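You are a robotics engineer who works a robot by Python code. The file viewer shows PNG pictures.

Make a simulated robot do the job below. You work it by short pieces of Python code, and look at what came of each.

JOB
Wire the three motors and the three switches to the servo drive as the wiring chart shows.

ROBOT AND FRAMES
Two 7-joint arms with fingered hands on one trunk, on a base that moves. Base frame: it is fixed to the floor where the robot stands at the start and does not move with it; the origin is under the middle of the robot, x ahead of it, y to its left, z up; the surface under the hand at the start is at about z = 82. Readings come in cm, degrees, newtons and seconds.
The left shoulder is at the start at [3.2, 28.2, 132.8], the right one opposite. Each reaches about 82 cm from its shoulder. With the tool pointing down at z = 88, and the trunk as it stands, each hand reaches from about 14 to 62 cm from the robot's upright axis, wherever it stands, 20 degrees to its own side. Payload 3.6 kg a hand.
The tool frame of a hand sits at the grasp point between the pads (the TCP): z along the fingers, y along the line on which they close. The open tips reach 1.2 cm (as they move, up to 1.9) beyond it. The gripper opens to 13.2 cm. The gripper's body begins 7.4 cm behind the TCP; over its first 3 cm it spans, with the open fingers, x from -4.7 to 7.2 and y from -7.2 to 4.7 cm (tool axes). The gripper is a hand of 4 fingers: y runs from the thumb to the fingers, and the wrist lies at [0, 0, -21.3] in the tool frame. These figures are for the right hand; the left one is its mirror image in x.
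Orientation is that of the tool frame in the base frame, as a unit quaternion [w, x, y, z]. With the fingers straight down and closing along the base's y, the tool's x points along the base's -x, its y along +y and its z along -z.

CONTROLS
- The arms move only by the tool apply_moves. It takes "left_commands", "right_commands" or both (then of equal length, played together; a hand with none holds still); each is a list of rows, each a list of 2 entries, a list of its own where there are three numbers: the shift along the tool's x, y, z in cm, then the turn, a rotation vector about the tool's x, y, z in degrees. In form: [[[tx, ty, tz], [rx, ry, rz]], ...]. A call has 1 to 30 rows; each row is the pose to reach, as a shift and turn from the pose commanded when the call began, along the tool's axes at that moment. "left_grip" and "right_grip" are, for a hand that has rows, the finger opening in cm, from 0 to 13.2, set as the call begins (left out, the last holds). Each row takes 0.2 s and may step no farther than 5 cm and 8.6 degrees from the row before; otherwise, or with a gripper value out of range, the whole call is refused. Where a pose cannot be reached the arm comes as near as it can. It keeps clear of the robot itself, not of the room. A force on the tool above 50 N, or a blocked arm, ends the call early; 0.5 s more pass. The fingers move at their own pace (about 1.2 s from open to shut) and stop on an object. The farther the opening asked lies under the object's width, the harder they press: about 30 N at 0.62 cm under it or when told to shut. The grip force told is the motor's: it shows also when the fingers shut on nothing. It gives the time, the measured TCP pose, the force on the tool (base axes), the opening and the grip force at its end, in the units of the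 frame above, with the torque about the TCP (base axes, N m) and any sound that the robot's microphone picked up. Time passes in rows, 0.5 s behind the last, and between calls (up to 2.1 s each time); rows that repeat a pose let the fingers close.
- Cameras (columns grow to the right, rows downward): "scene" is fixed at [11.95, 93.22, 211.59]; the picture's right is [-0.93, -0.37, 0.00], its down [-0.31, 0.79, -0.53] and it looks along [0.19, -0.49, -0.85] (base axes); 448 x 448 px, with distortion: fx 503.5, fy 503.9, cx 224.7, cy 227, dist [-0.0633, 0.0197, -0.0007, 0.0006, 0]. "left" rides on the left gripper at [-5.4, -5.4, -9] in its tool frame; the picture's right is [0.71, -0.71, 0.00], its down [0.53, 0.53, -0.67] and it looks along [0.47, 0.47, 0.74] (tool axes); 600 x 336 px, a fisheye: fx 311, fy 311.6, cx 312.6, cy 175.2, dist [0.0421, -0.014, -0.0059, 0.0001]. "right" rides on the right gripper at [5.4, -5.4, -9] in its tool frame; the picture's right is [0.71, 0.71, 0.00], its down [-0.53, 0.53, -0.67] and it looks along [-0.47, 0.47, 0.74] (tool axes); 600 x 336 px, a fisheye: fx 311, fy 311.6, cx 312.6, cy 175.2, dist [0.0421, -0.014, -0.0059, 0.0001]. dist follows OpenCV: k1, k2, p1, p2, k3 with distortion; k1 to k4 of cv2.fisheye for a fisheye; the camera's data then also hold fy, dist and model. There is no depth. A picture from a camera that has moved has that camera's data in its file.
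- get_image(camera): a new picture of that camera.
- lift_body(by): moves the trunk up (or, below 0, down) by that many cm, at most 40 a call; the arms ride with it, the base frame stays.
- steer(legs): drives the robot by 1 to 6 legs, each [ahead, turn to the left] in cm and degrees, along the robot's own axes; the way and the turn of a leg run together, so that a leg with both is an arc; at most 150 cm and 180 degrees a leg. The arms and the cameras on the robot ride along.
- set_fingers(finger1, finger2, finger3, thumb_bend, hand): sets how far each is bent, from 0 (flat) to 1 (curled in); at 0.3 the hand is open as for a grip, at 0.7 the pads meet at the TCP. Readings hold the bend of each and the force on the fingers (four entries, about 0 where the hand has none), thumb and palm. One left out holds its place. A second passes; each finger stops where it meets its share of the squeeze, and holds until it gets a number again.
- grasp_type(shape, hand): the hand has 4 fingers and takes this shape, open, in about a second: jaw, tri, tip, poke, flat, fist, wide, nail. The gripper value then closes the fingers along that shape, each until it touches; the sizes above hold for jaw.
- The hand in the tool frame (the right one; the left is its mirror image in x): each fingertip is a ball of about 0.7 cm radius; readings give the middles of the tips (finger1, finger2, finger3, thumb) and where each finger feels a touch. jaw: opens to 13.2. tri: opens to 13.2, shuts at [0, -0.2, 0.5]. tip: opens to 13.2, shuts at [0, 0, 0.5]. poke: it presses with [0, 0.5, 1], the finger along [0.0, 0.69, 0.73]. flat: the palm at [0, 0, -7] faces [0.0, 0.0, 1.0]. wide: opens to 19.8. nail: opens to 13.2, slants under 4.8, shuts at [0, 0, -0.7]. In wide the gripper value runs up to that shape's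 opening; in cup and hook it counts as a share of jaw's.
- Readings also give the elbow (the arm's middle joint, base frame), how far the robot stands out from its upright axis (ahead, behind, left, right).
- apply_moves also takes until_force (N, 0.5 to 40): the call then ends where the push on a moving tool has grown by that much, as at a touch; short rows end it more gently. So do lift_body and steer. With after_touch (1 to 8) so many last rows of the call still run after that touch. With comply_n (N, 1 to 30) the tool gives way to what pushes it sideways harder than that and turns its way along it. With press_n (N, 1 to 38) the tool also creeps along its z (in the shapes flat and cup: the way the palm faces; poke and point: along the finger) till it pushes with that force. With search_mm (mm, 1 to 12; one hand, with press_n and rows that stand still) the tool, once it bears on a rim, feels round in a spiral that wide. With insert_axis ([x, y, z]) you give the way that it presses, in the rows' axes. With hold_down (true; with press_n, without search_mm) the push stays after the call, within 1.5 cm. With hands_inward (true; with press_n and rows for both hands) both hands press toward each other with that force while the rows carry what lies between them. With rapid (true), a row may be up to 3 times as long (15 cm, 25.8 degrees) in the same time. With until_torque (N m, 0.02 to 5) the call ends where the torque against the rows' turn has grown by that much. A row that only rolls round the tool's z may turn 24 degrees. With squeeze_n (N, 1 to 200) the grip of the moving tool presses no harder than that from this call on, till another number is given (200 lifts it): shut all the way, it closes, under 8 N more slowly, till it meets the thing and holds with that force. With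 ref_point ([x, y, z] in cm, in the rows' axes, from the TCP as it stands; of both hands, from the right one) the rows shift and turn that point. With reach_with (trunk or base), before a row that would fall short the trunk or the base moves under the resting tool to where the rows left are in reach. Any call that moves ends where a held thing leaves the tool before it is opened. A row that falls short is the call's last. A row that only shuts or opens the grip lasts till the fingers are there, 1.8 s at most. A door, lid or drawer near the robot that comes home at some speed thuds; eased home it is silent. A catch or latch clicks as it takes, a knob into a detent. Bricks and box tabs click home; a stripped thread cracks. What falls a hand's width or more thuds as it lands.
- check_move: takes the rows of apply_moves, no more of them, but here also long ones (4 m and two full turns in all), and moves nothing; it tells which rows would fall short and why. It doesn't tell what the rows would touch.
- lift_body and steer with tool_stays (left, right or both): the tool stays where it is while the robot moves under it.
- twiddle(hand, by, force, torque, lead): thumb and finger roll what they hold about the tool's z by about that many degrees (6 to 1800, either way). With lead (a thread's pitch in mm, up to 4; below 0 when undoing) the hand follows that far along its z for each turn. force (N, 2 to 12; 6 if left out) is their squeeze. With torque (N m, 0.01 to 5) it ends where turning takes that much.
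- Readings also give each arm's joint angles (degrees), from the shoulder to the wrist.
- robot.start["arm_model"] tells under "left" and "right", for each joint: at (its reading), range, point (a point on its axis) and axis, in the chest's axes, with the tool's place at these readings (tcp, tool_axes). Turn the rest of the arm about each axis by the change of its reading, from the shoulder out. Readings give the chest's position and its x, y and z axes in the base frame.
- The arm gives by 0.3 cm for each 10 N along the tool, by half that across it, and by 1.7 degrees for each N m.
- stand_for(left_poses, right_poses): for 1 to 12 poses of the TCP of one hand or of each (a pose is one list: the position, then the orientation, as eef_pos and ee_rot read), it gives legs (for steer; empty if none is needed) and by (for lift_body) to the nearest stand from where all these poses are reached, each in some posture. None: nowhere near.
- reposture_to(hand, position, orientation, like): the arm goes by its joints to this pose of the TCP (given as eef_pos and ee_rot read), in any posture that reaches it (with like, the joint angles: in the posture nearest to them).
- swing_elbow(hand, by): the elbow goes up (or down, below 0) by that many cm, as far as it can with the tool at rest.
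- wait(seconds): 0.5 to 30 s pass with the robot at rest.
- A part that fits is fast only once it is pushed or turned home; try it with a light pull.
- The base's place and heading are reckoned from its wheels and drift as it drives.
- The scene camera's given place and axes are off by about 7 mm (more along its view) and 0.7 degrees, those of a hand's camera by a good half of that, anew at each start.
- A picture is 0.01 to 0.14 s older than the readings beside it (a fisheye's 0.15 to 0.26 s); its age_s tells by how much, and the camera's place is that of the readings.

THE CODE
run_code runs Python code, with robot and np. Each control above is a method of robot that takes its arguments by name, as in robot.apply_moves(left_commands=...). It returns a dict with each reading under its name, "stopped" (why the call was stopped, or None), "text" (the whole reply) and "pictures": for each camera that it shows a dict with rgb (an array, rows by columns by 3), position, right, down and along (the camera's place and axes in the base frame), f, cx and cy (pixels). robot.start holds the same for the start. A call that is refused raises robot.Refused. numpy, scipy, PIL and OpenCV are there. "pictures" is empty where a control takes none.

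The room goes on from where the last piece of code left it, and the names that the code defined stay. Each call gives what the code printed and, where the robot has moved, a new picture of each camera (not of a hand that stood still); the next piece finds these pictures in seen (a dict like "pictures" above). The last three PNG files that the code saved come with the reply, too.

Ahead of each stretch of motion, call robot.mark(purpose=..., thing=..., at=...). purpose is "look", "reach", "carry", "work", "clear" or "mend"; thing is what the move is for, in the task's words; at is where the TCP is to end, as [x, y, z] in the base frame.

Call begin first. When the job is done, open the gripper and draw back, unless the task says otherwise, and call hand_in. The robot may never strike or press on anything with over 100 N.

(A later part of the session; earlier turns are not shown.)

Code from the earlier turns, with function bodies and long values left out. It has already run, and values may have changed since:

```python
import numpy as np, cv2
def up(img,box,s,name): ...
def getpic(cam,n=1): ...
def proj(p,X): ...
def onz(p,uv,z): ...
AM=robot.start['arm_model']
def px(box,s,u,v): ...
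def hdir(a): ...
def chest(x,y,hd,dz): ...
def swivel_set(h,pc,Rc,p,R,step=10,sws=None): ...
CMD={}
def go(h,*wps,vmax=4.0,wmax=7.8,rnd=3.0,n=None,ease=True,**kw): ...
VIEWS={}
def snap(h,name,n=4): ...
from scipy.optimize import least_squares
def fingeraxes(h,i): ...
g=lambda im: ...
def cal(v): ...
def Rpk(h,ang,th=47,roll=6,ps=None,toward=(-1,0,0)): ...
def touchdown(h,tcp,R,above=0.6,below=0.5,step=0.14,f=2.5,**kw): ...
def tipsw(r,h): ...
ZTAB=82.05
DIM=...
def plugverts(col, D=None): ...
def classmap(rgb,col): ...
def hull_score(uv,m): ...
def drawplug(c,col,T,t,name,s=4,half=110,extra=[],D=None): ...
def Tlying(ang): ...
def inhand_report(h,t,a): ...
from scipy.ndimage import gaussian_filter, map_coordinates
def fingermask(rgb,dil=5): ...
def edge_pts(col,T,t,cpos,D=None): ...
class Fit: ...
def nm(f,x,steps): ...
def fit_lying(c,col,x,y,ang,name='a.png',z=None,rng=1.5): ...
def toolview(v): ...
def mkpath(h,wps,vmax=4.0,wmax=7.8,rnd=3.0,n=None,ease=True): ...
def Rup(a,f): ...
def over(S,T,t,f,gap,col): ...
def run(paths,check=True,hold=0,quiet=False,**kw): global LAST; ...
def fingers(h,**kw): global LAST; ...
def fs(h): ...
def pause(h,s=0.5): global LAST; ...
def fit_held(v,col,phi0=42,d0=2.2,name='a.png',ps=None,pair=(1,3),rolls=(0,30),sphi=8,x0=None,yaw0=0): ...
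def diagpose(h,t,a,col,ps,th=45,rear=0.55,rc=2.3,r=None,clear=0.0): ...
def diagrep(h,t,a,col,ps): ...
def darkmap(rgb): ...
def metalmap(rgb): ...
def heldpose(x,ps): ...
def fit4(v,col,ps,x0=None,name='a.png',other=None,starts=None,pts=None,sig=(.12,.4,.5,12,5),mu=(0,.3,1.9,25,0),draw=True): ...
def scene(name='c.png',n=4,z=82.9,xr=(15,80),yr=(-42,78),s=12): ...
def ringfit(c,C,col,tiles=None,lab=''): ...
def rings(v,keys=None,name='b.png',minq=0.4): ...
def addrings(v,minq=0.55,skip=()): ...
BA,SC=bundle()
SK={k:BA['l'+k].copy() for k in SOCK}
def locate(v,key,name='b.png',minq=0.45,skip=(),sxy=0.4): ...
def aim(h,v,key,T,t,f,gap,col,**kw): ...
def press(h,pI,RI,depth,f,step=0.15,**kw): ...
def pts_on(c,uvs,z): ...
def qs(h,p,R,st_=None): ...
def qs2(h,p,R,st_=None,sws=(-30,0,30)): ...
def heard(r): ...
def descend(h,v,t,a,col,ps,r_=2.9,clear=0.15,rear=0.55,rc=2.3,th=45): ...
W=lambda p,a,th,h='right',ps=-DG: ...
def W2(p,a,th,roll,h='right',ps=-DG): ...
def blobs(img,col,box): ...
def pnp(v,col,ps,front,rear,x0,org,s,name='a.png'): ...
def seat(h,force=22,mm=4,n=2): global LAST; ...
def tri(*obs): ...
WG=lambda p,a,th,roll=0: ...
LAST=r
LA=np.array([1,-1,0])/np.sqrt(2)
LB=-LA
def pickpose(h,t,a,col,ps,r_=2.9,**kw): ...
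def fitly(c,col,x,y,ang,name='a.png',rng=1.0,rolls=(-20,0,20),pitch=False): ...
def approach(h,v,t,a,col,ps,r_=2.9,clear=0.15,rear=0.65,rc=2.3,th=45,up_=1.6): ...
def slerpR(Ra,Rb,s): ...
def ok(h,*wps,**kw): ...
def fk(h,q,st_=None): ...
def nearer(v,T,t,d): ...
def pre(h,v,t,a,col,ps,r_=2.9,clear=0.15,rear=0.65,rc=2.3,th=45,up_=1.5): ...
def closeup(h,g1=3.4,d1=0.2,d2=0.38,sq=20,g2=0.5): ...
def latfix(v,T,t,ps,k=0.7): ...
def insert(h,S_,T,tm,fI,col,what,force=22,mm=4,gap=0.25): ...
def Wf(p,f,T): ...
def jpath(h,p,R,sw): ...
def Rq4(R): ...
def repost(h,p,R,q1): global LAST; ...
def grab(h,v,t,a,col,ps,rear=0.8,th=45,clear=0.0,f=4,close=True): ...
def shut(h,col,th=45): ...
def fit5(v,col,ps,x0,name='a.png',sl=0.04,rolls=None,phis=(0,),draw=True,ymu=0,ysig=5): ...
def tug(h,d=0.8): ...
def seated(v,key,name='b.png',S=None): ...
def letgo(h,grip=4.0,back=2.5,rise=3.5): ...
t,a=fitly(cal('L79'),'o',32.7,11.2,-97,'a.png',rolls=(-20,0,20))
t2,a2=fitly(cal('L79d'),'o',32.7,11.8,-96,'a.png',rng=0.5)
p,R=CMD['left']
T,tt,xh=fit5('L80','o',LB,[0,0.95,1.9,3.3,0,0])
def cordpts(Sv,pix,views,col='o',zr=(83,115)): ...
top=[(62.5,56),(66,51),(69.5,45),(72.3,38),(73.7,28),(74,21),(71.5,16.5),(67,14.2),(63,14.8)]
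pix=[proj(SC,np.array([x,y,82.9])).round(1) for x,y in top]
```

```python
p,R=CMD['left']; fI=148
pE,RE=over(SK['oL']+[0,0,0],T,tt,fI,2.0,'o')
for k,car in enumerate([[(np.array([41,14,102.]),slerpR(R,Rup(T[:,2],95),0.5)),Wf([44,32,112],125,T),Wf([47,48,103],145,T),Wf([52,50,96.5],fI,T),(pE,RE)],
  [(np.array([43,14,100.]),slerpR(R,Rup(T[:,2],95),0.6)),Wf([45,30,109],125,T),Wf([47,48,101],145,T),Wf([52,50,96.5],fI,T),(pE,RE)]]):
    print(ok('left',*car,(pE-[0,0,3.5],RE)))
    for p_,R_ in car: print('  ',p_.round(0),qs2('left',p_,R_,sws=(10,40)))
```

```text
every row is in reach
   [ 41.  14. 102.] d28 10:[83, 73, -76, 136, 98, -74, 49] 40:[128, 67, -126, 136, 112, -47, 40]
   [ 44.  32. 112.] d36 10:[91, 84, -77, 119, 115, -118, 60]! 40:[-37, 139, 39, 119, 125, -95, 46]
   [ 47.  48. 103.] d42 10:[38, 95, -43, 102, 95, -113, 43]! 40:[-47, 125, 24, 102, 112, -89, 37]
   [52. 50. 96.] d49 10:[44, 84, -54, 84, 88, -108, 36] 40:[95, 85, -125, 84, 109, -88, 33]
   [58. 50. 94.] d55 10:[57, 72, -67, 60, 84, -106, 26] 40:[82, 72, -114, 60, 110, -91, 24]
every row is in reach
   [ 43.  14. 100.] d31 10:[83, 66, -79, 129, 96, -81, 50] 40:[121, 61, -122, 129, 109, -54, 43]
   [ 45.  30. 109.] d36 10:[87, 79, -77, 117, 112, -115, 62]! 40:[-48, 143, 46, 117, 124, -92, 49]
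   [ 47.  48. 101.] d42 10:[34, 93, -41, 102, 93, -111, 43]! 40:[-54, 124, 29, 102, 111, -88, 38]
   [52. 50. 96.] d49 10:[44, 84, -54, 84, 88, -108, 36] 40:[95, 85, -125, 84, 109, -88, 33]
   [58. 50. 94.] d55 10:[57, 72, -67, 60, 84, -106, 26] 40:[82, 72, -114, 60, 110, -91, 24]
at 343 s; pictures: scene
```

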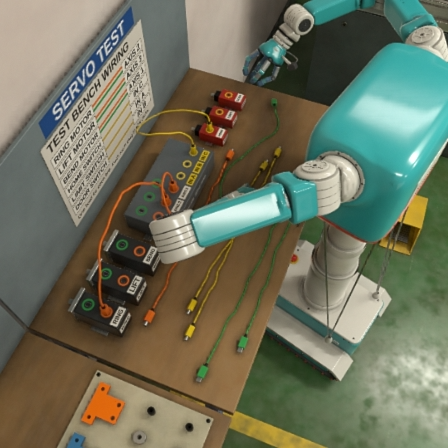

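```python
r=go('left',*car[:3],vmax=3.2,wmax=6); fs('left'); heard(r)
S=getpic('scene',1); up(g(S['rgb']),(60,140,300,360),5,'b.png')
```

```text
left at [ 47.01  47.96 100.76] err [ 0.01 -0.04 -0.24] ang 0.42 F [-0.1, -0.9, -0.8] elbow [32.71, 52.35, 132.8] q [100.7, 96.3, -124.0, 102.6, 102.5, -90.9, 39.9]
t 348.0 bend [0.69, 0.69, 0.65, 0.63] ff [10.1, 9.9, 13.5, 0.0, 15.3, 0.0] tips [[-1.19, 0.08, 0.25], [0.06, 1.09, 0.14], [1.61, 0.01, 0.44], [-0.02, -1.71, 0.44]] touch [[-0.87, -0.11, 0.52], [-0.08, 0.64, 0.45], [1.31, -0.09, 0.27], [0.07, -1.35, 0.37]] F [-0.1, -0.9, -0.8]
at 348 s; pictures: scene, left, b.png
```

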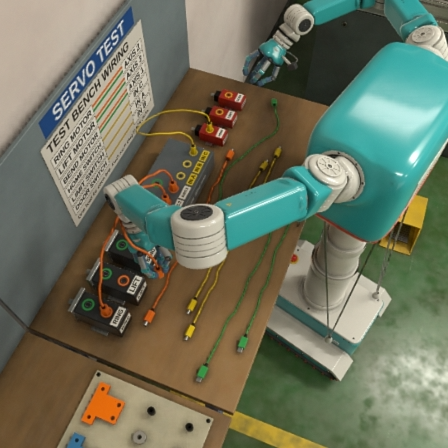

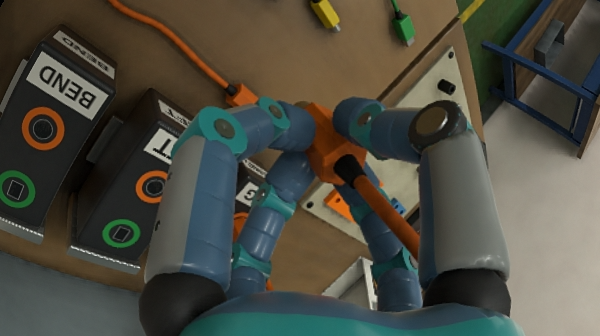

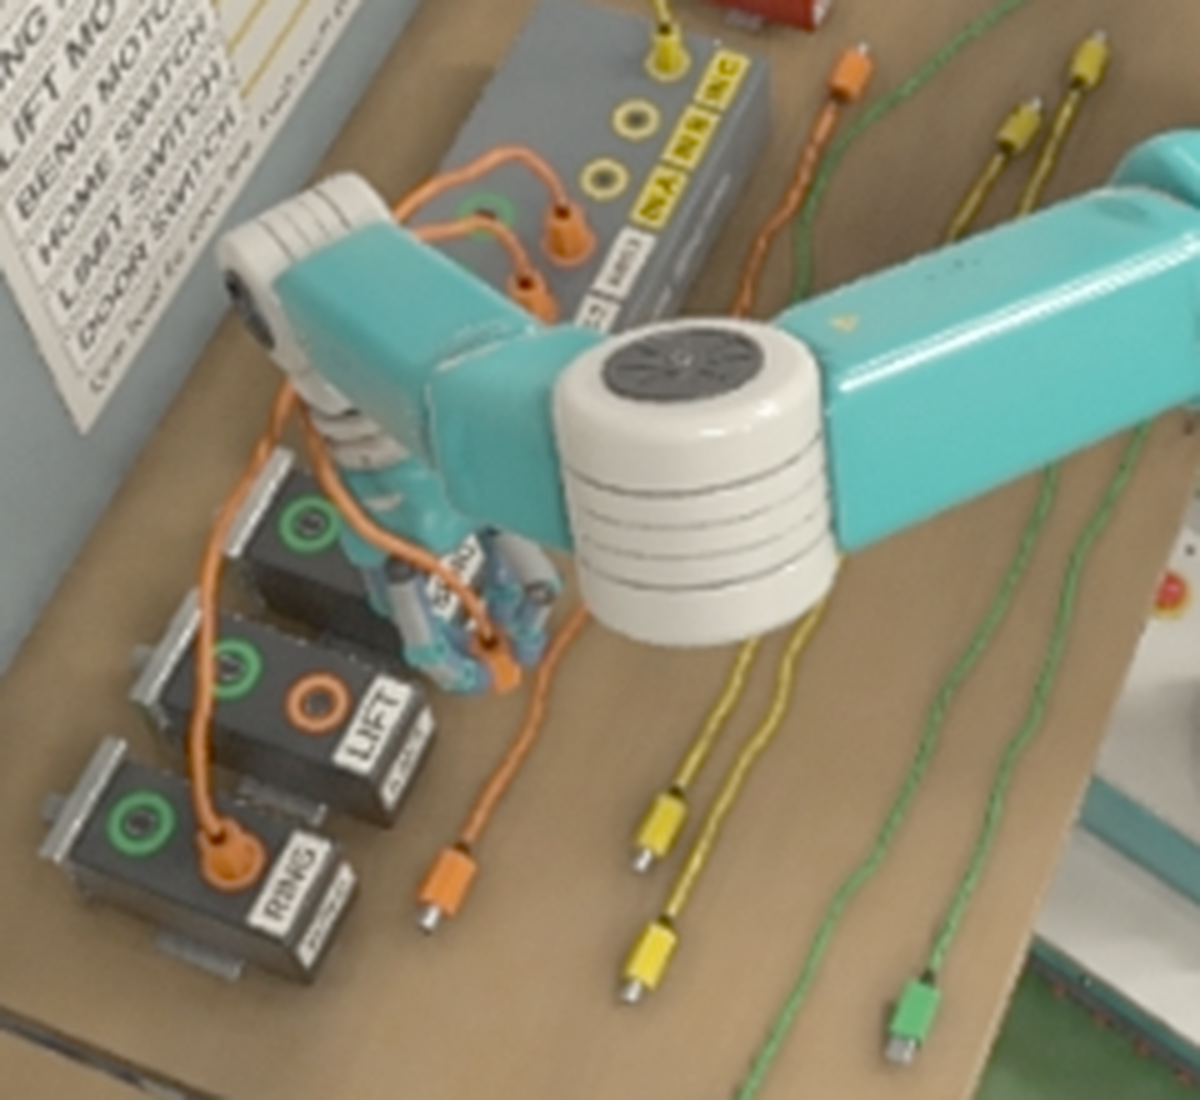

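```python
fI=-5; pE,RE=over(SK['oL'],T,tt,fI,2.0,'o')
car=[Wf([48,48,100],80,T),Wf([51,49.5,97.5],20,T),Wf([53.5,50,95.5],fI,T),(pE,RE)]
print(ok('left',*car,(pE-[0,0,3.5],RE)),qs2('left',pE,RE))
r=go('left',*car,vmax=2.5,wmax=7.5,hold=1); fs('left'); heard(r)
snap('left','L81'); T,tt,xh=fit5('L81','o',LB,[0,0.3,1.5,3.1,0,0],phis=(-8,0))
p,R,S_=aim('left','L81','oL',T,tt,fI,0.4,'o',skip=('oR','o2','o3'))
```

```text
every row is in reach d39 -30:[-17, 56, 27, 110, 58, -76, -128] 0:[-32, 78, 20, 110, 69, -54, -116] 30:[113, 115, -145, 110, 76, -30, -104]!
left at [57.47 49.86 94.05] err [ 0.03 -0.02 -0.09] ang 0.21 F [0.7, 0.2, 0.3] elbow [25.66, 56.17, 131.31] q [83.1, 110.9, -122.4, 108.9, 72.8, -20.3, -98.7]
t 353.5 bend [0.69, 0.7, 0.66, 0.63] ff [12.5, 11.3, 17.6, 0.1, 20.9, 0.1] tips [[-1.14, -0.04, 0.27], [-0.02, 0.99, 0.27], [1.54, -0.05, 0.25], [-0.02, -1.71, 0.44]] touch [[-0.84, -0.15, 0.44], [-0.07, 0.66, 0.37], [1.2, -0.16, 0.25], [0.18, -1.39, 0.34]] F [0.7, 0.2, 0.3]
held: phi 20.7 yaw -0.5 roll 5 score 123 pinch lat -0.03 norm -0.72 behind front 2.13 tip [-0.51  0.47  3.21]
oB off [-0.31 -0.24  0.  ] r 1.530 1.009 q 0.61
oL off [-0.36 -0.27  0.  ] r 1.526 1.028 q 0.51
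gL off [-0.42 -0.23  0.  ] r 1.612 1.095 q 0.99
shift [-0.31 -0.35 -0.15] cost 1.6
tip - socket [0.86 0.31 2.2 ] tilt 10.1 [10.  -1.1]
at 353 s; pictures: scene, left, a.png, b.png
```

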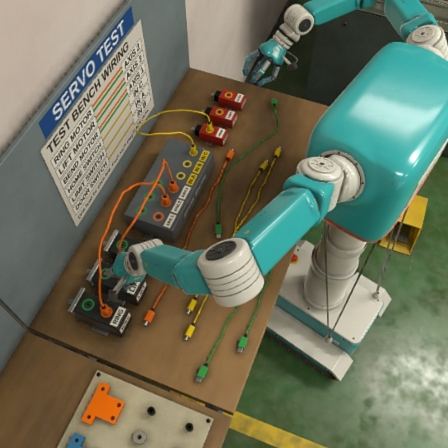

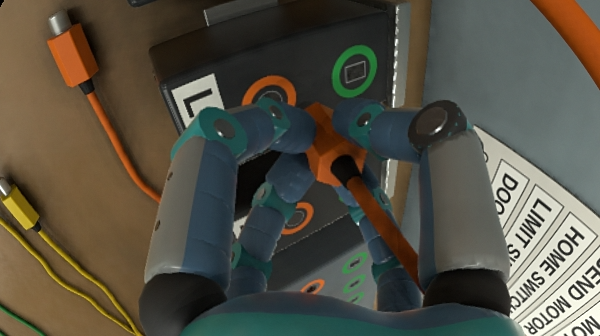

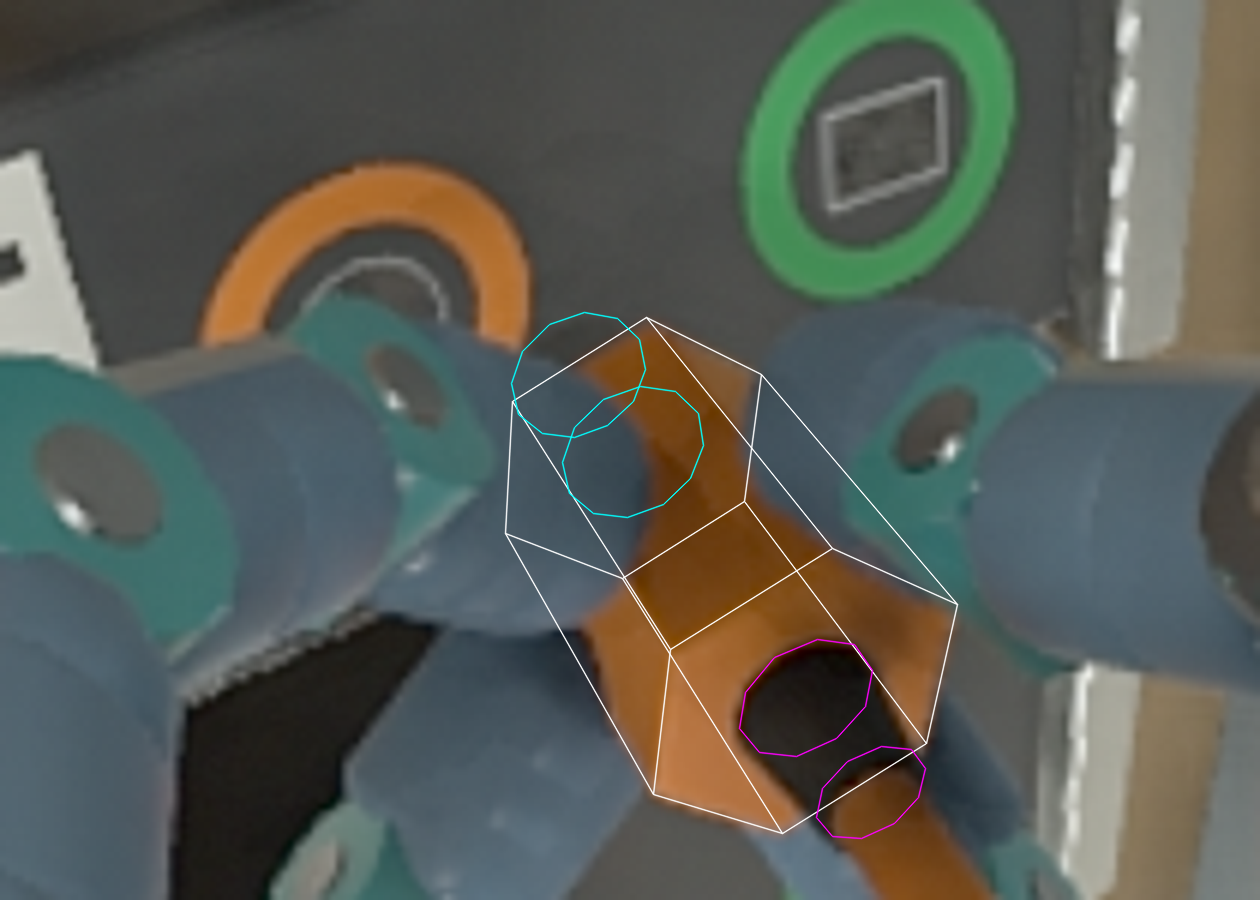

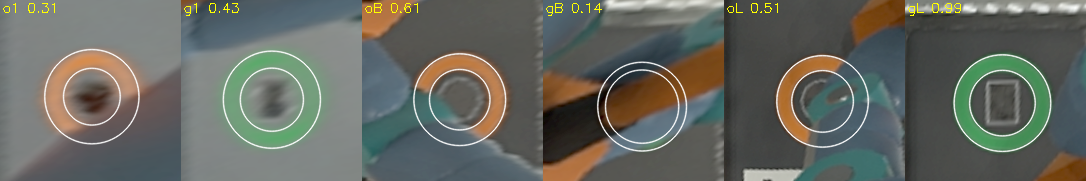

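```python
r=insert('left',S_,T,tt,fI,'o','orange plug into LIFT'); print(r['left_joint angles'])
snap('left','L82',2); up(g(VIEWS['L82']['rgb']),(230,50,410,200),7,'a.png')
```

```text
[56.93 49.77 91.05] moved [-0.23  0.28 -1.27] stopped stopped in row 2 (left hand): it sank and bears again, or is held from two sides; the commanded pose is now the measured one
t 363.0 bend [0.69, 0.7, 0.66, 0.62] ff [14.8, 15.4, 18.4, 0.0, 19.6, 0.0] tips [[-1.14, -0.04, 0.27], [-0.02, 0.99, 0.27], [1.54, -0.05, 0.25], [0.07, -1.61, 0.45]] touch [[-0.97, -0.16, 0.54], [-0.13, 0.69, 0.58], [1.21, -0.1, 0.31], [0.09, -1.43, 0.28]] F [-2.0, -1.9, 4.7]
HEARD heard: snap
[79.8, 104.5, -120.7, 103.3, 87.5, -25.9, -109.6]
at 363 s; pictures: scene, left, a.png
```

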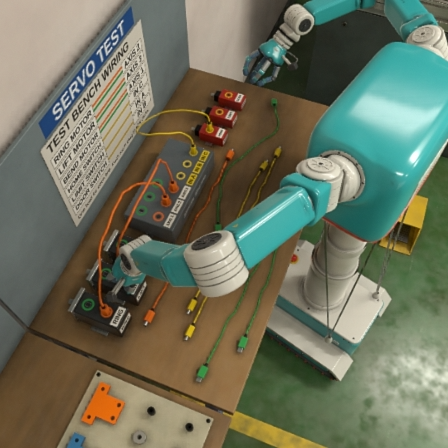

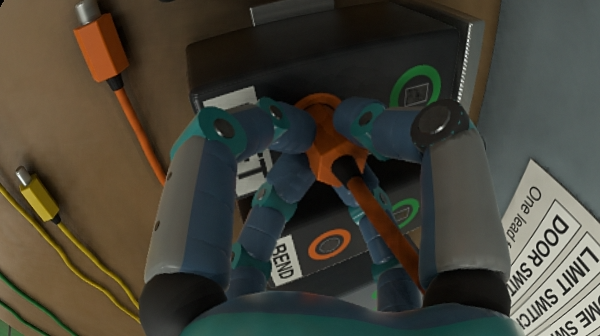

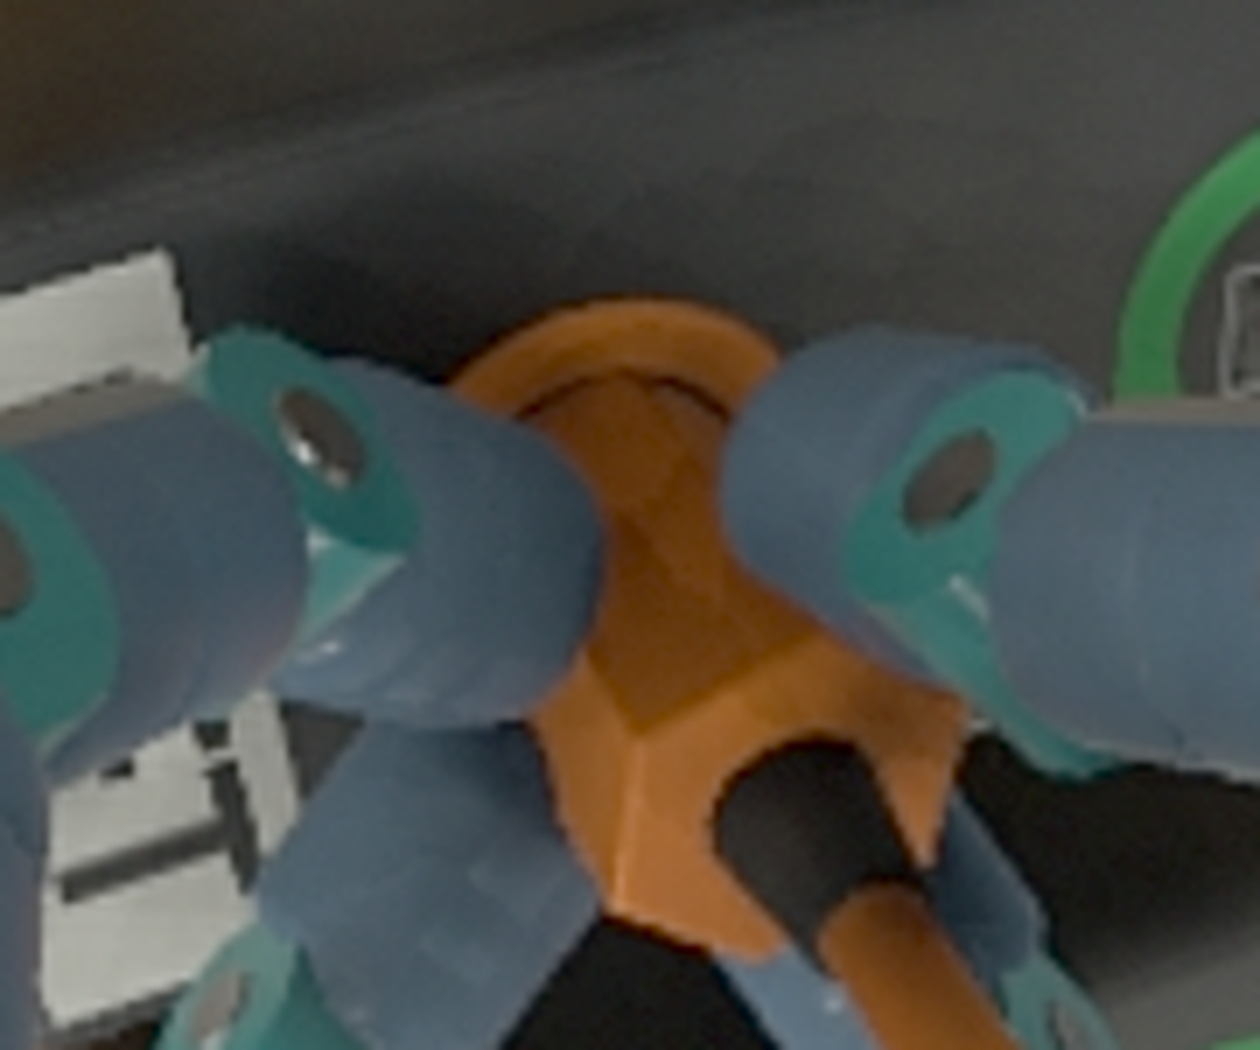

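```python
robot.mark(purpose='clear',thing='orange plug in LIFT',at=[46,48,99])
w=letgo('left',4.3,back=1.5,rise=3.5); R=CMD['left'][1]
r=go('left',*w,(np.array([47,48,99.]),R),vmax=2.6,rnd=1.0); fs('left'); heard(r)
snap('left','L83',3); snap('right','R83',2); c=scene('c.png'); up(g(VIEWS['L83']['rgb']),(0,0,600,336),2,'a.png'); up(g(c['rgb']),(60,140,260,340),6,'b.png')
```

```text
t 365.5 bend [0.57, 0.57, 0.57, 0.58] ff [0.0, 0.0, 0.0, 0.0, 0.0, 0.0] tips [[-2.76, -0.01, 0.49], [0.01, 2.83, 0.54], [2.99, -0.02, 0.55], [0.03, -2.7, 0.6]] touch None F [-0.3, -0.3, 0.0]
left at [47.03 48.05 98.93] err [ 0.03  0.05 -0.07] ang 0.14 F [0.9, 0.0, 0.5] elbow [14.97, 56.98, 132.47] q [83.6, 130.2, -112.3, 128.1, 81.1, -42.0, -108.9]
t 367.4 bend [0.57, 0.57, 0.57, 0.58] ff [0.0, 0.0, 0.0, 0.0, 0.0, 0.1] tips [[-2.76, -0.01, 0.49], [0.01, 2.83, 0.54], [2.99, -0.02, 0.55], [0.03, -2.7, 0.6]] touch None F [0.9, 0.0, 0.5]
at 367 s; pictures: scene, left, c.png, a.png, b.png
```

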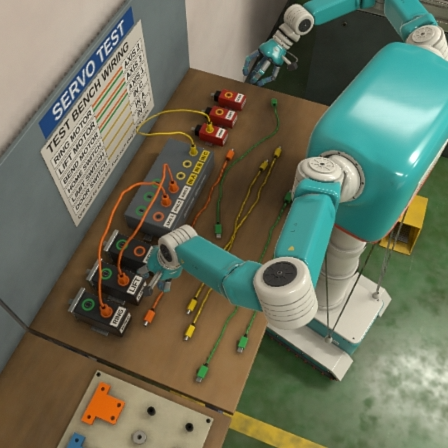

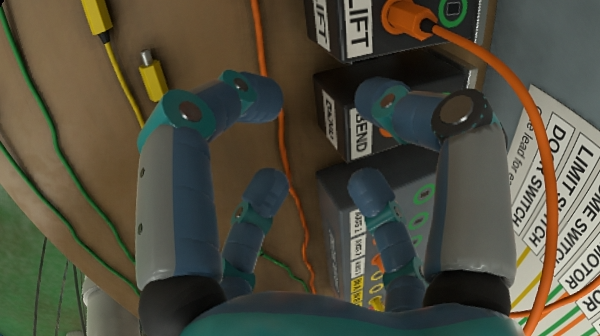

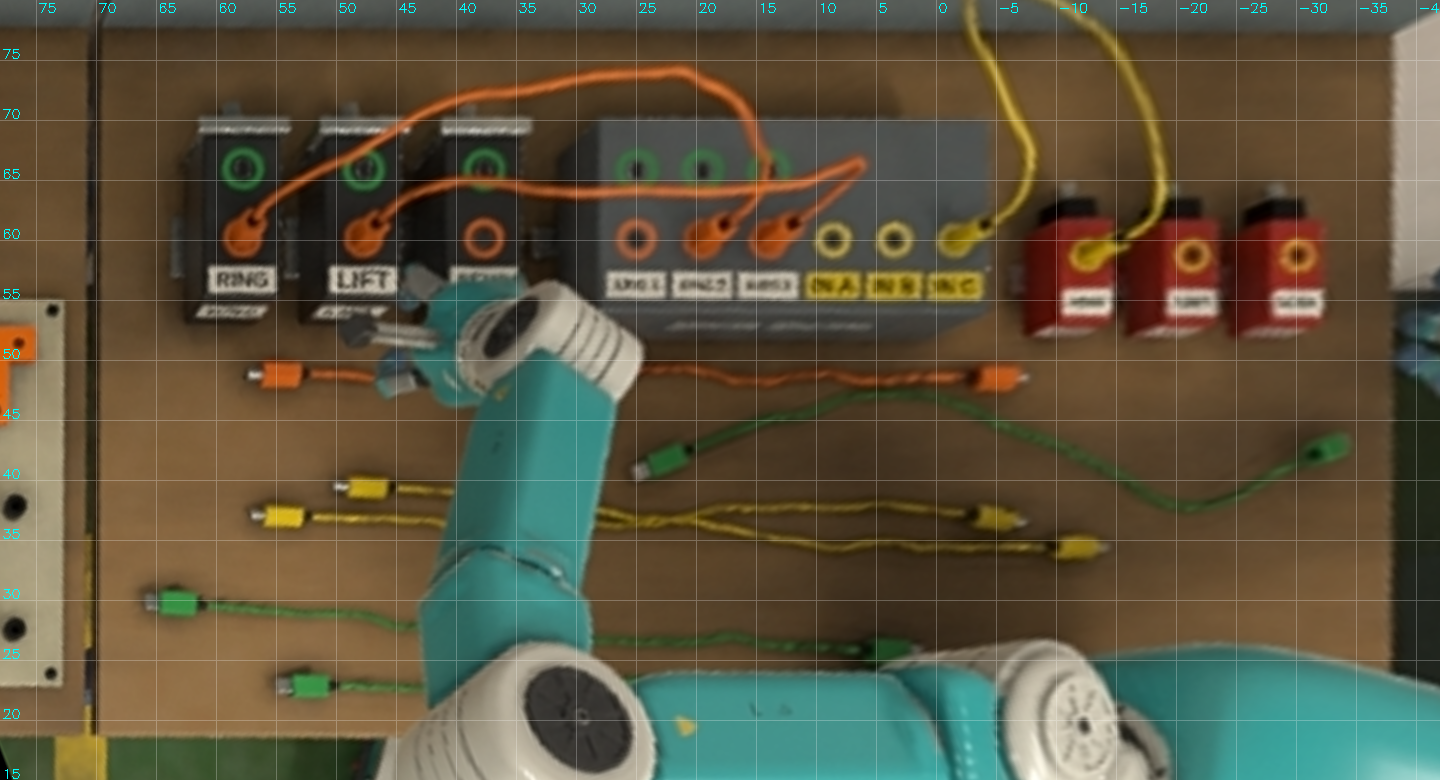

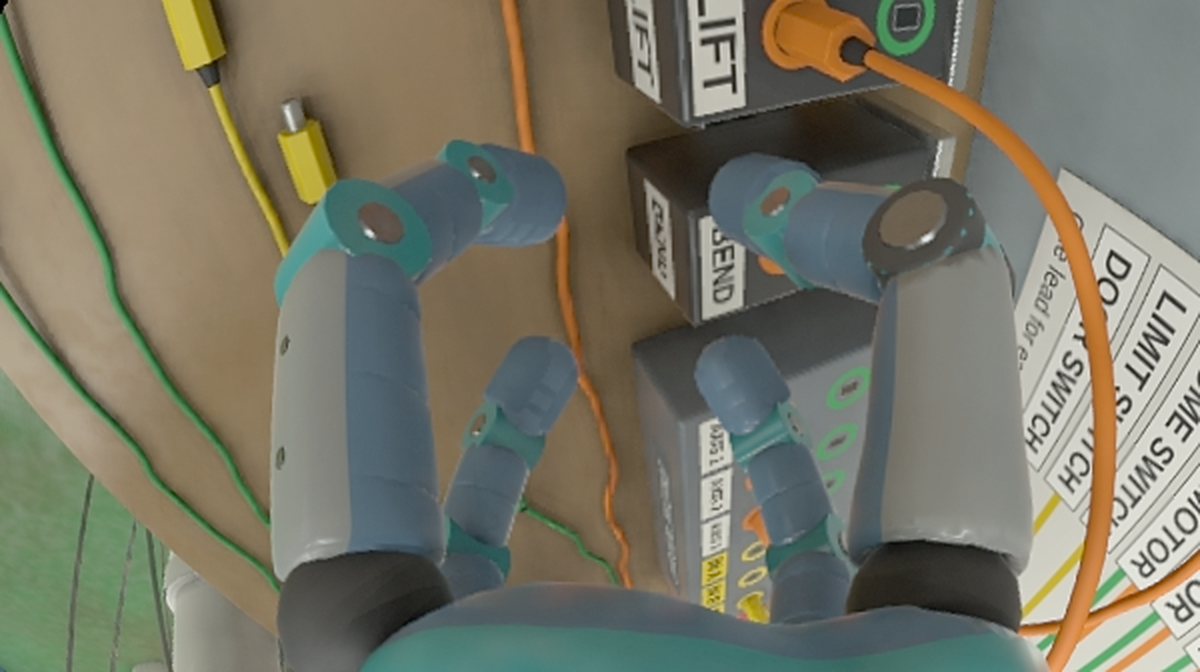

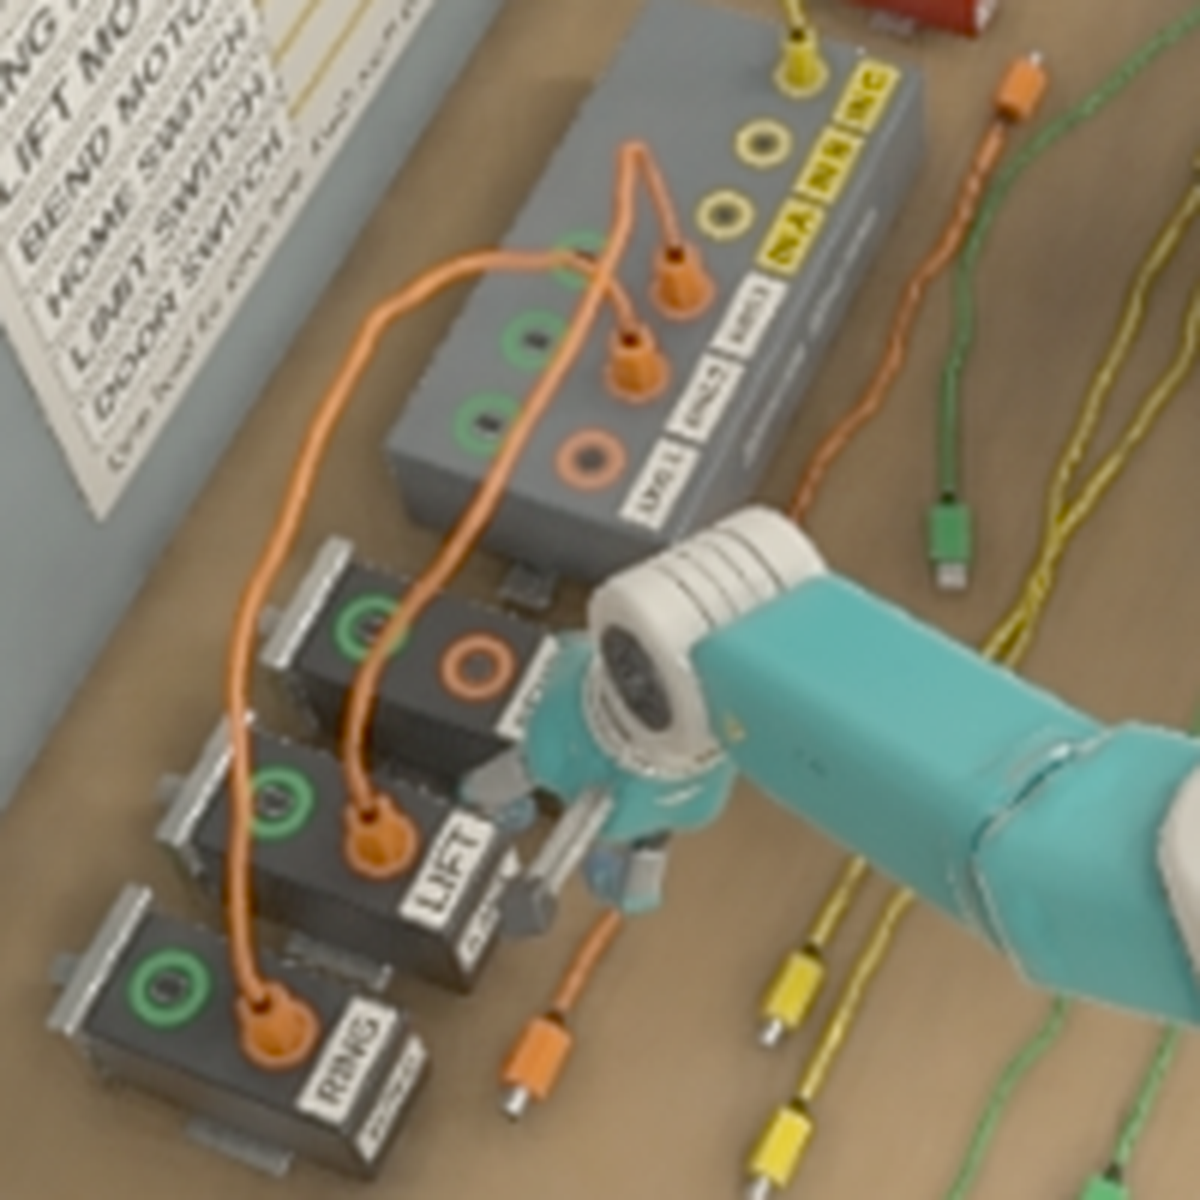

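```python
st=(5.7,1.3,-15.2,-11)
def rng7(h,p,R):
    d,res=swivel_set(h,*chest(*st),np.array(p,float),R,sws=range(-40,81,10)); lo,hi=np.array(AM[h]['range']).T
    okk=[(sw,qq) for sw,qq,e,_ in res if np.all(qq>lo+3) and np.all(qq<hi-3)]
    return 'd%.0f '%d+(('sw %d..%d j7 %.0f..%.0f'%(okk[0][0],okk[-1][0],min(q[6] for _,q in okk),max(q[6] for _,q in okk))) if okk else '-')
for k in ('g3','g2','g1','gB','gL','gR'):
    for f in (90,-90):
        print(k,f,' | '.join('%s phi%d %s'%(n_,ph,rng7('left',*over(SK[k],*heldpose([0,.9,1.9,ph/10,0,0],ps),f,0,'g'))) for n_,ps in (('LA',LA),('LB',LB)) for ph in (25,42)))
pix=[proj(SC,np.array([x,y,82.9])).round(1) for x,y in [(63.5,44),(64.8,40),(64.2,33),(64,25),(64.3,17),(65,10),(66.3,6.5),(64,9)]]
cordpts(SC,pix,['L83','R83'],zr=(90,118))
```

```text
g3 90 LA phi25 d52 sw -10..60 j7 -169..-163 | LA phi42 d55 sw 10..60 j7 -167..-164 | LB phi25 d52 sw -10..60 j7 11..17 | LB phi42 d55 sw 10..70 j7 11..16
g3 -90 LA phi25 d48 sw -40..50 j7 -33..-5 | LA phi42 d49 sw -40..30 j7 -42..-17 | LB phi25 d48 sw 20..50 j7 147..169 | LB phi42 d49 sw -40..30 j7 138..163
g2 90 LA phi25 d50 sw 0..50 j7 -167..-164 | LA phi42 d53 sw 10..70 j7 -168..-163 | LB phi25 d50 sw -10..60 j7 10..16 | LB phi42 d53 sw 10..70 j7 12..17
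g2 -90 LA phi25 d48 sw -40..50 j7 -40..-11 | LA phi42 d50 sw -40..30 j7 -48..-23 | LB phi25 d48 sw -40..50 j7 140..169 | LB phi42 d50 sw -40..30 j7 132..157
g1 90 LA phi25 d49 sw 10..50 j7 -169..-167 | LA phi42 d51 sw 10..60 j7 -167..-163 | LB phi25 d49 sw -10..60 j7 6..13 | LB phi42 d51 sw 10..60 j7 13..17
g1 -90 LA phi25 d49 sw -40..50 j7 -46..-18 | LA phi42 d52 sw -40..30 j7 -53..-30 | LB phi25 d49 sw -40..50 j7 134..162 | LB phi42 d52 sw -40..30 j7 127..150
gB 90 LA phi25 d48 sw -20..-20 j7 169..169 | LA phi42 d49 sw 50..60 j7 -169..-169 | LB phi25 d48 sw -20..50 j7 -11..3 | LB phi42 d49 sw 0..60 j7 0..11
gB -90 LA phi25 d53 sw -40..50 j7 -61..-38 | LA phi42 d57 sw -40..30 j7 -66..-50 | LB phi25 d53 sw -40..50 j7 119..142 | LB phi42 d57 sw -40..30 j7 114..130
gL 90 LA phi25 d50 sw -40..20 j7 144..169 | LA phi42 d50 sw -20..-10 j7 158..164 | LB phi25 d50 sw -40..50 j7 -36..-9 | LB phi42 d50 sw -20..60 j7 -22..4
gL -90 LA phi25 d58 sw -40..50 j7 -73..-58 | LA phi42 d62 - | LB phi25 d58 sw -40..50 j7 107..122 | LB phi42 d62 -
gR 90 LA phi25 d53 sw -40..50 j7 132..155 | LA phi42 d52 sw -40..30 j7 135..168 | LB phi25 d53 sw -40..50 j7 -48..-25 | LB phi42 d52 sw -40..60 j7 -45..-7
gR -90 LA phi25 d64 - | LA phi42 d68 - | LB phi25 d64 - | LB phi42 d68 -
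[118.8 265.1] [[[57.9, 49.3, 96.8]], []]
[121.2 252.1] [[[57.0, 47.8, 101.8]], []]
[133.9 233.2] [[[54.6, 44.0, 106.5], [54.0, 44.7, 108.0], [53.6, 45.2, 109.0]], []]
[146.3 212.2] [[], []]
[156.8 191.6] [[], []]
[164.2 174.1] [[], []]
[165.2 164.7] [[], []]
[168.4 172.6] [[], []]
at 367 s; pictures: none, as the robot has not moved
```

```python
tG,aG=fitly(cal('R83'),'g',43,-32.2,-72,'a.png',rolls=(0,-15,15),pitch=True)
# size of the green plug from two close views
c1,c2=cal('R55'),cal('R57')
up(g(c1['rgb']),(215,25,325,95),12,'b.png'); up(g(c2['rgb']),(200,90,330,190),10,'c.png')
```

```text
plug centre [ 42.98 -31.85] z 82.75 ang -69.5 roll -4 pitch -19 score 151
at 367 s; pictures: a.png, b.png, c.png
```

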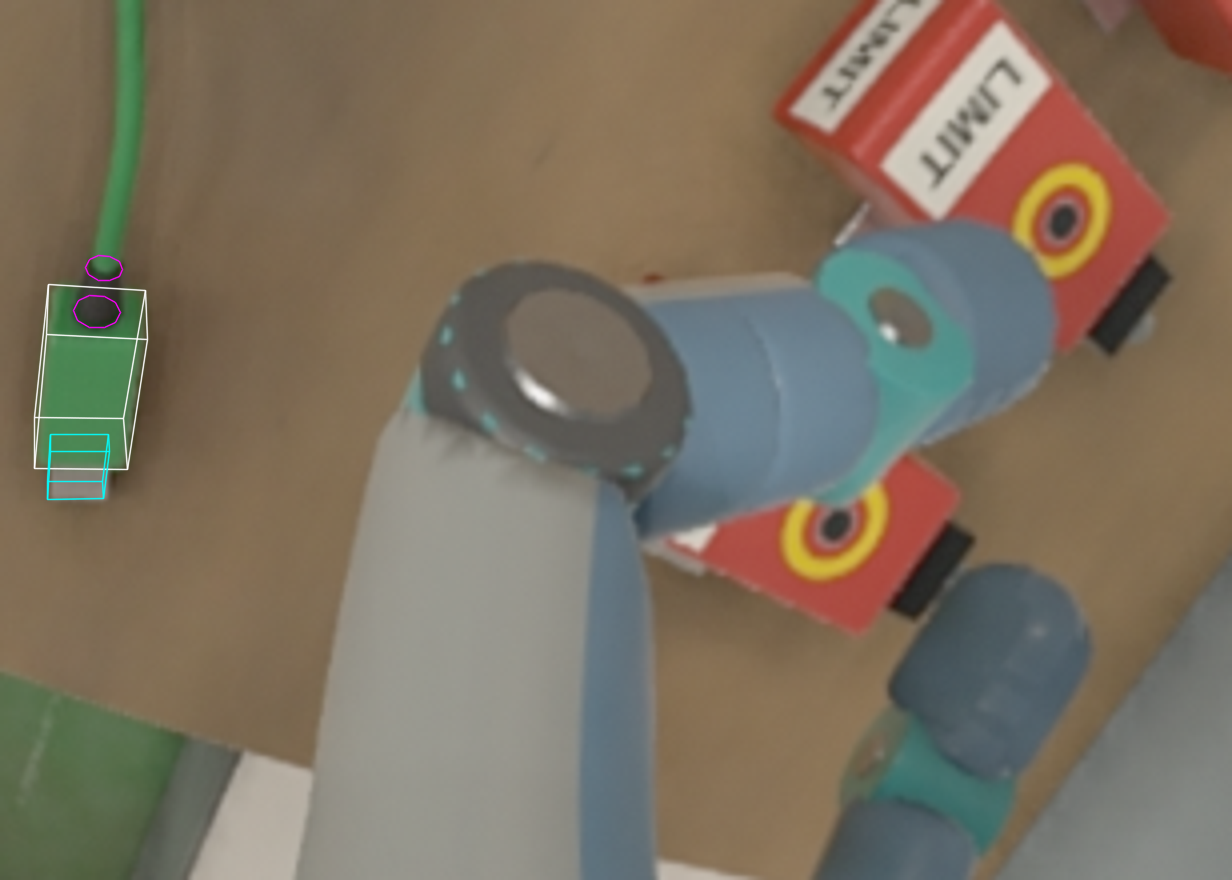

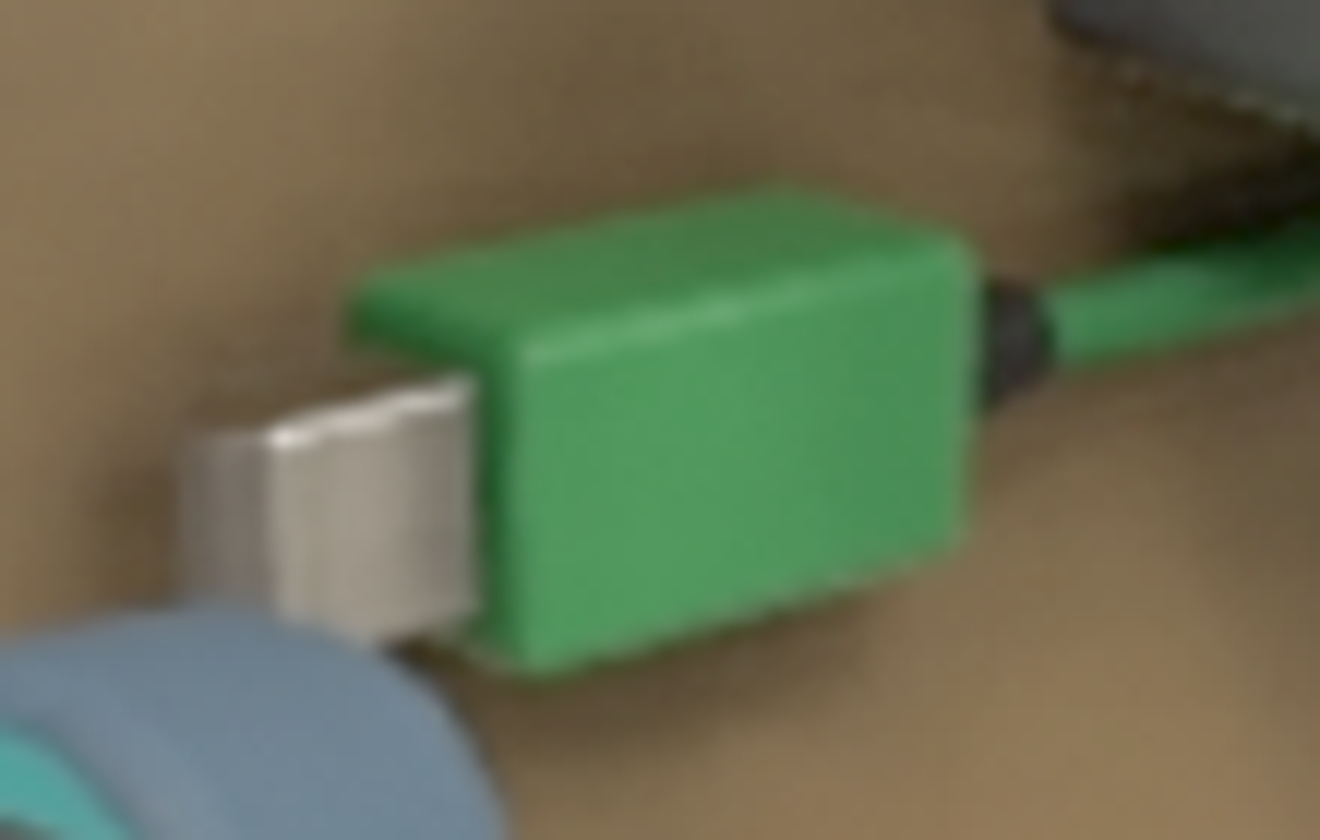

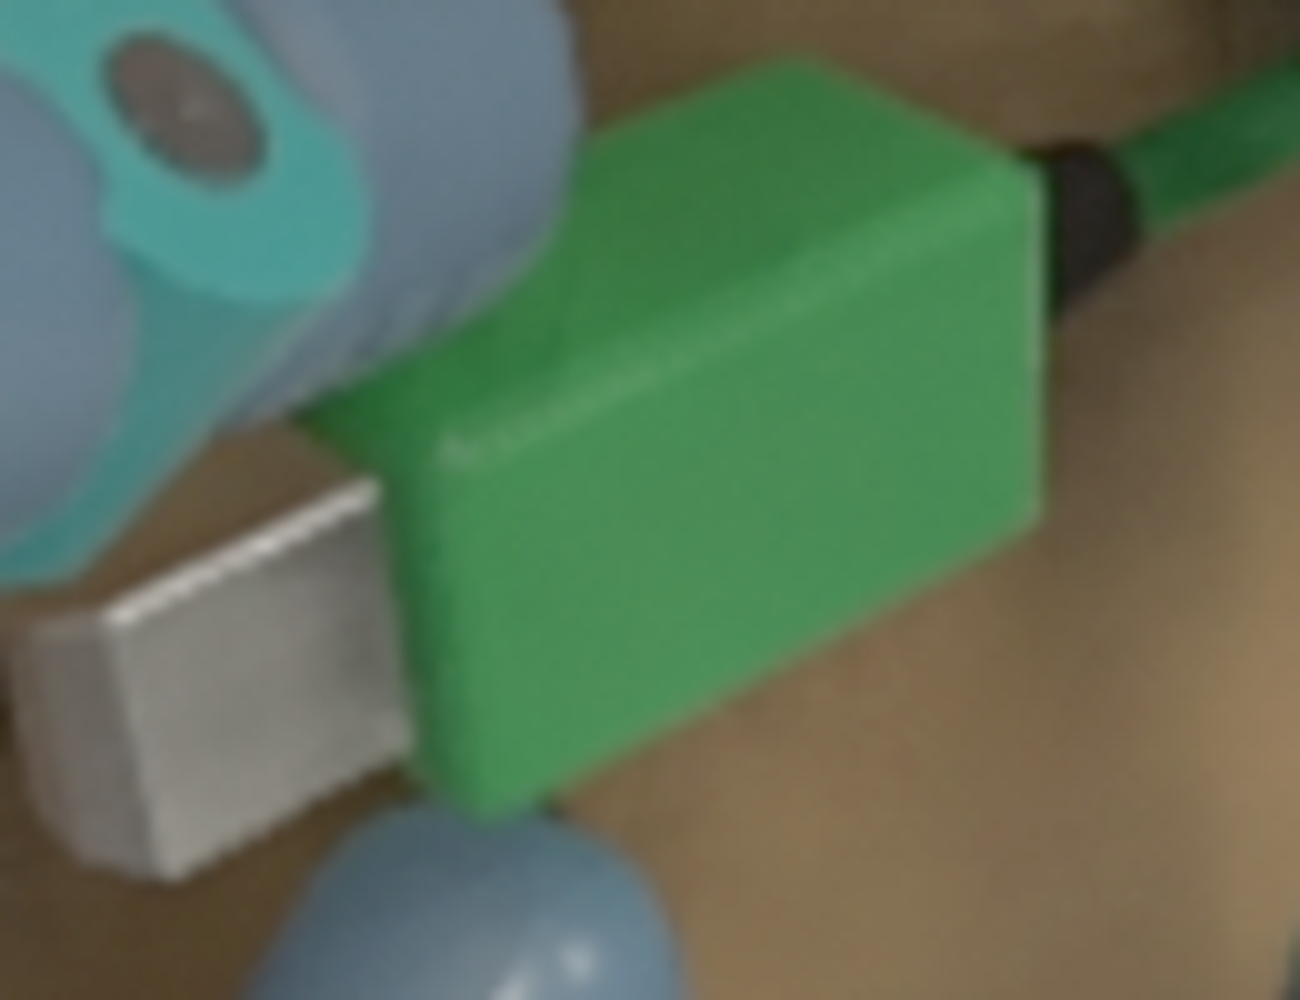

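```python
ob={'R55':((215,25),12,{'tfn':(515,345),'trn':(975,235),'trf':(968,545),'tff':(520,685),'bfn':(340,290),'brn':(785,180),'ptn':(272,435),'pbn':(472,378),'pbf':(478,605),'qtn':(180,435)}),
    'R57':((200,90),10,{'tfn':(425,455),'trn':(1048,170),'trf':(1042,520),'tff':(478,835),'brn':(800,45),'ptn':(105,620),'pbn':(378,480),'pbf':(412,745),'ptf':(172,885),'qtn':(8,640)})}
def gm(D):
    W_,T_,L_,pw,pt,pl=D; n=-1
    return {'tfn':[n*W_/2,T_/2,0],'trn':[n*W_/2,T_/2,-L_],'trf':[-n*W_/2,T_/2,-L_],'tff':[-n*W_/2,T_/2,0],'bfn':[n*W_/2,-T_/2,0],'brn':[n*W_/2,-T_/2,-L_],'ptn':[n*pw/2,pt/2,pl],'pbn':[n*pw/2,pt/2,0],'pbf':[-n*pw/2,pt/2,0],'ptf':[-n*pw/2,pt/2,pl],'qtn':[n*pw/2,-pt/2,pl]}
def res(x):
    M=gm(x[:6]); out=[]
    for i,(v,(o,s,P)) in enumerate(ob.items()):
        y=x[6+4*i:10+4*i]; T_=Tlying(y[2]); t_=np.array([y[0],y[1],ZTAB+x[1]/2+y[3]]); c=cal(v)
        out+=[(proj(c,T_@np.array(M[k])+t_)-px(o,s,*P[k])) for k in P]; out.append([y[3]/0.1])
    return np.concatenate(out)
s=least_squares(res,[1.9,1.35,3,1.2,.6,1.2,68.8,-4.6,-93,0,68.7,-4.6,-93,0]); print(s.x.round(2),np.sqrt(np.mean(s.fun**2)))
```

```text
[ 1.750e+00  1.370e+00  2.890e+00  1.140e+00  4.800e-01  1.200e+00
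  6.893e+01 -4.500e+00 -9.032e+01  2.000e-02  6.877e+01 -4.560e+00
 -8.915e+01 -4.000e-02] 1.2837628426343584
at 367 s; pictures: none, as the robot has not moved
```

```python
DIM['g'].update(W=1.76,T=1.34,L=2.92,pw=1.15,pt=0.6,h=0.69)
tGb=np.array([42.9,-31.9,82.75])+1.46*hdir(-70); R0c=CMD['left'][1]
tcp,Rd=diagpose('left',tGb,-70,'g',LB,r=2.75,clear=0.3,rc=2.1,rear=0.75); hov=tcp-4.5*Rd[:,2]+[0,0,1.0]
print(tcp,qs2('left',tcp,Rd))
Tg,tg=heldpose([0,.9,1.9,3.2,0,0],LB)
ap=[Wf([43,30,99],40,Tg),Wf([43,5,98],95,Tg),(np.array([41.5,-18,94.]),slerpR(Rup(Tg[:,2],100),Rd,0.7)),(hov,Rd)]
for p_,R_ in ap: print(p_.round(0),qs2('left',p_,R_,sws=(0,30)))
print(ok('left',*ap,(tcp,Rd)))
park=(np.array([33,-47,106.]),CMD['right'][1]); print(ok('right',park))
```

```text
[ 42.84699551 -31.75437137  84.78855339] d55 -30:[59, -7, -71, 61, 31, -44, 77] 0:[75, -5, -91, 61, 41, -35, 97] 30:[90, -8, -111, 61, 46, -24, 120]
[43. 30. 99.] d20 0:[44, 78, -54, 154, 55, -112, 0]! 30:[106, 80, -120, 154, 61, -87, 16]!
[43.  5. 98.] d44 0:[82, 26, -77, 96, 94, -116, 63]! 30:[104, 26, -101, 96, 112, -94, 58]
[ 42. -18.  94.] d45 0:[83, 16, -80, 94, 68, -67, 85] 30:[104, 16, -101, 94, 84, -45, 91]
[ 42. -29.  89.] d50 0:[77, 4, -88, 78, 38, -43, 103] 30:[96, 1, -108, 78, 40, -30, 128]
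left hand would fall short: row 4, 5, 6, 7, 8, 9, 10, 11, 12, 13, 14, 15, 16, 17, 18, 19 (row 4: joint 3, 4 at its end (1 is at th
every row is in reach
at 367 s; pictures: scene
```

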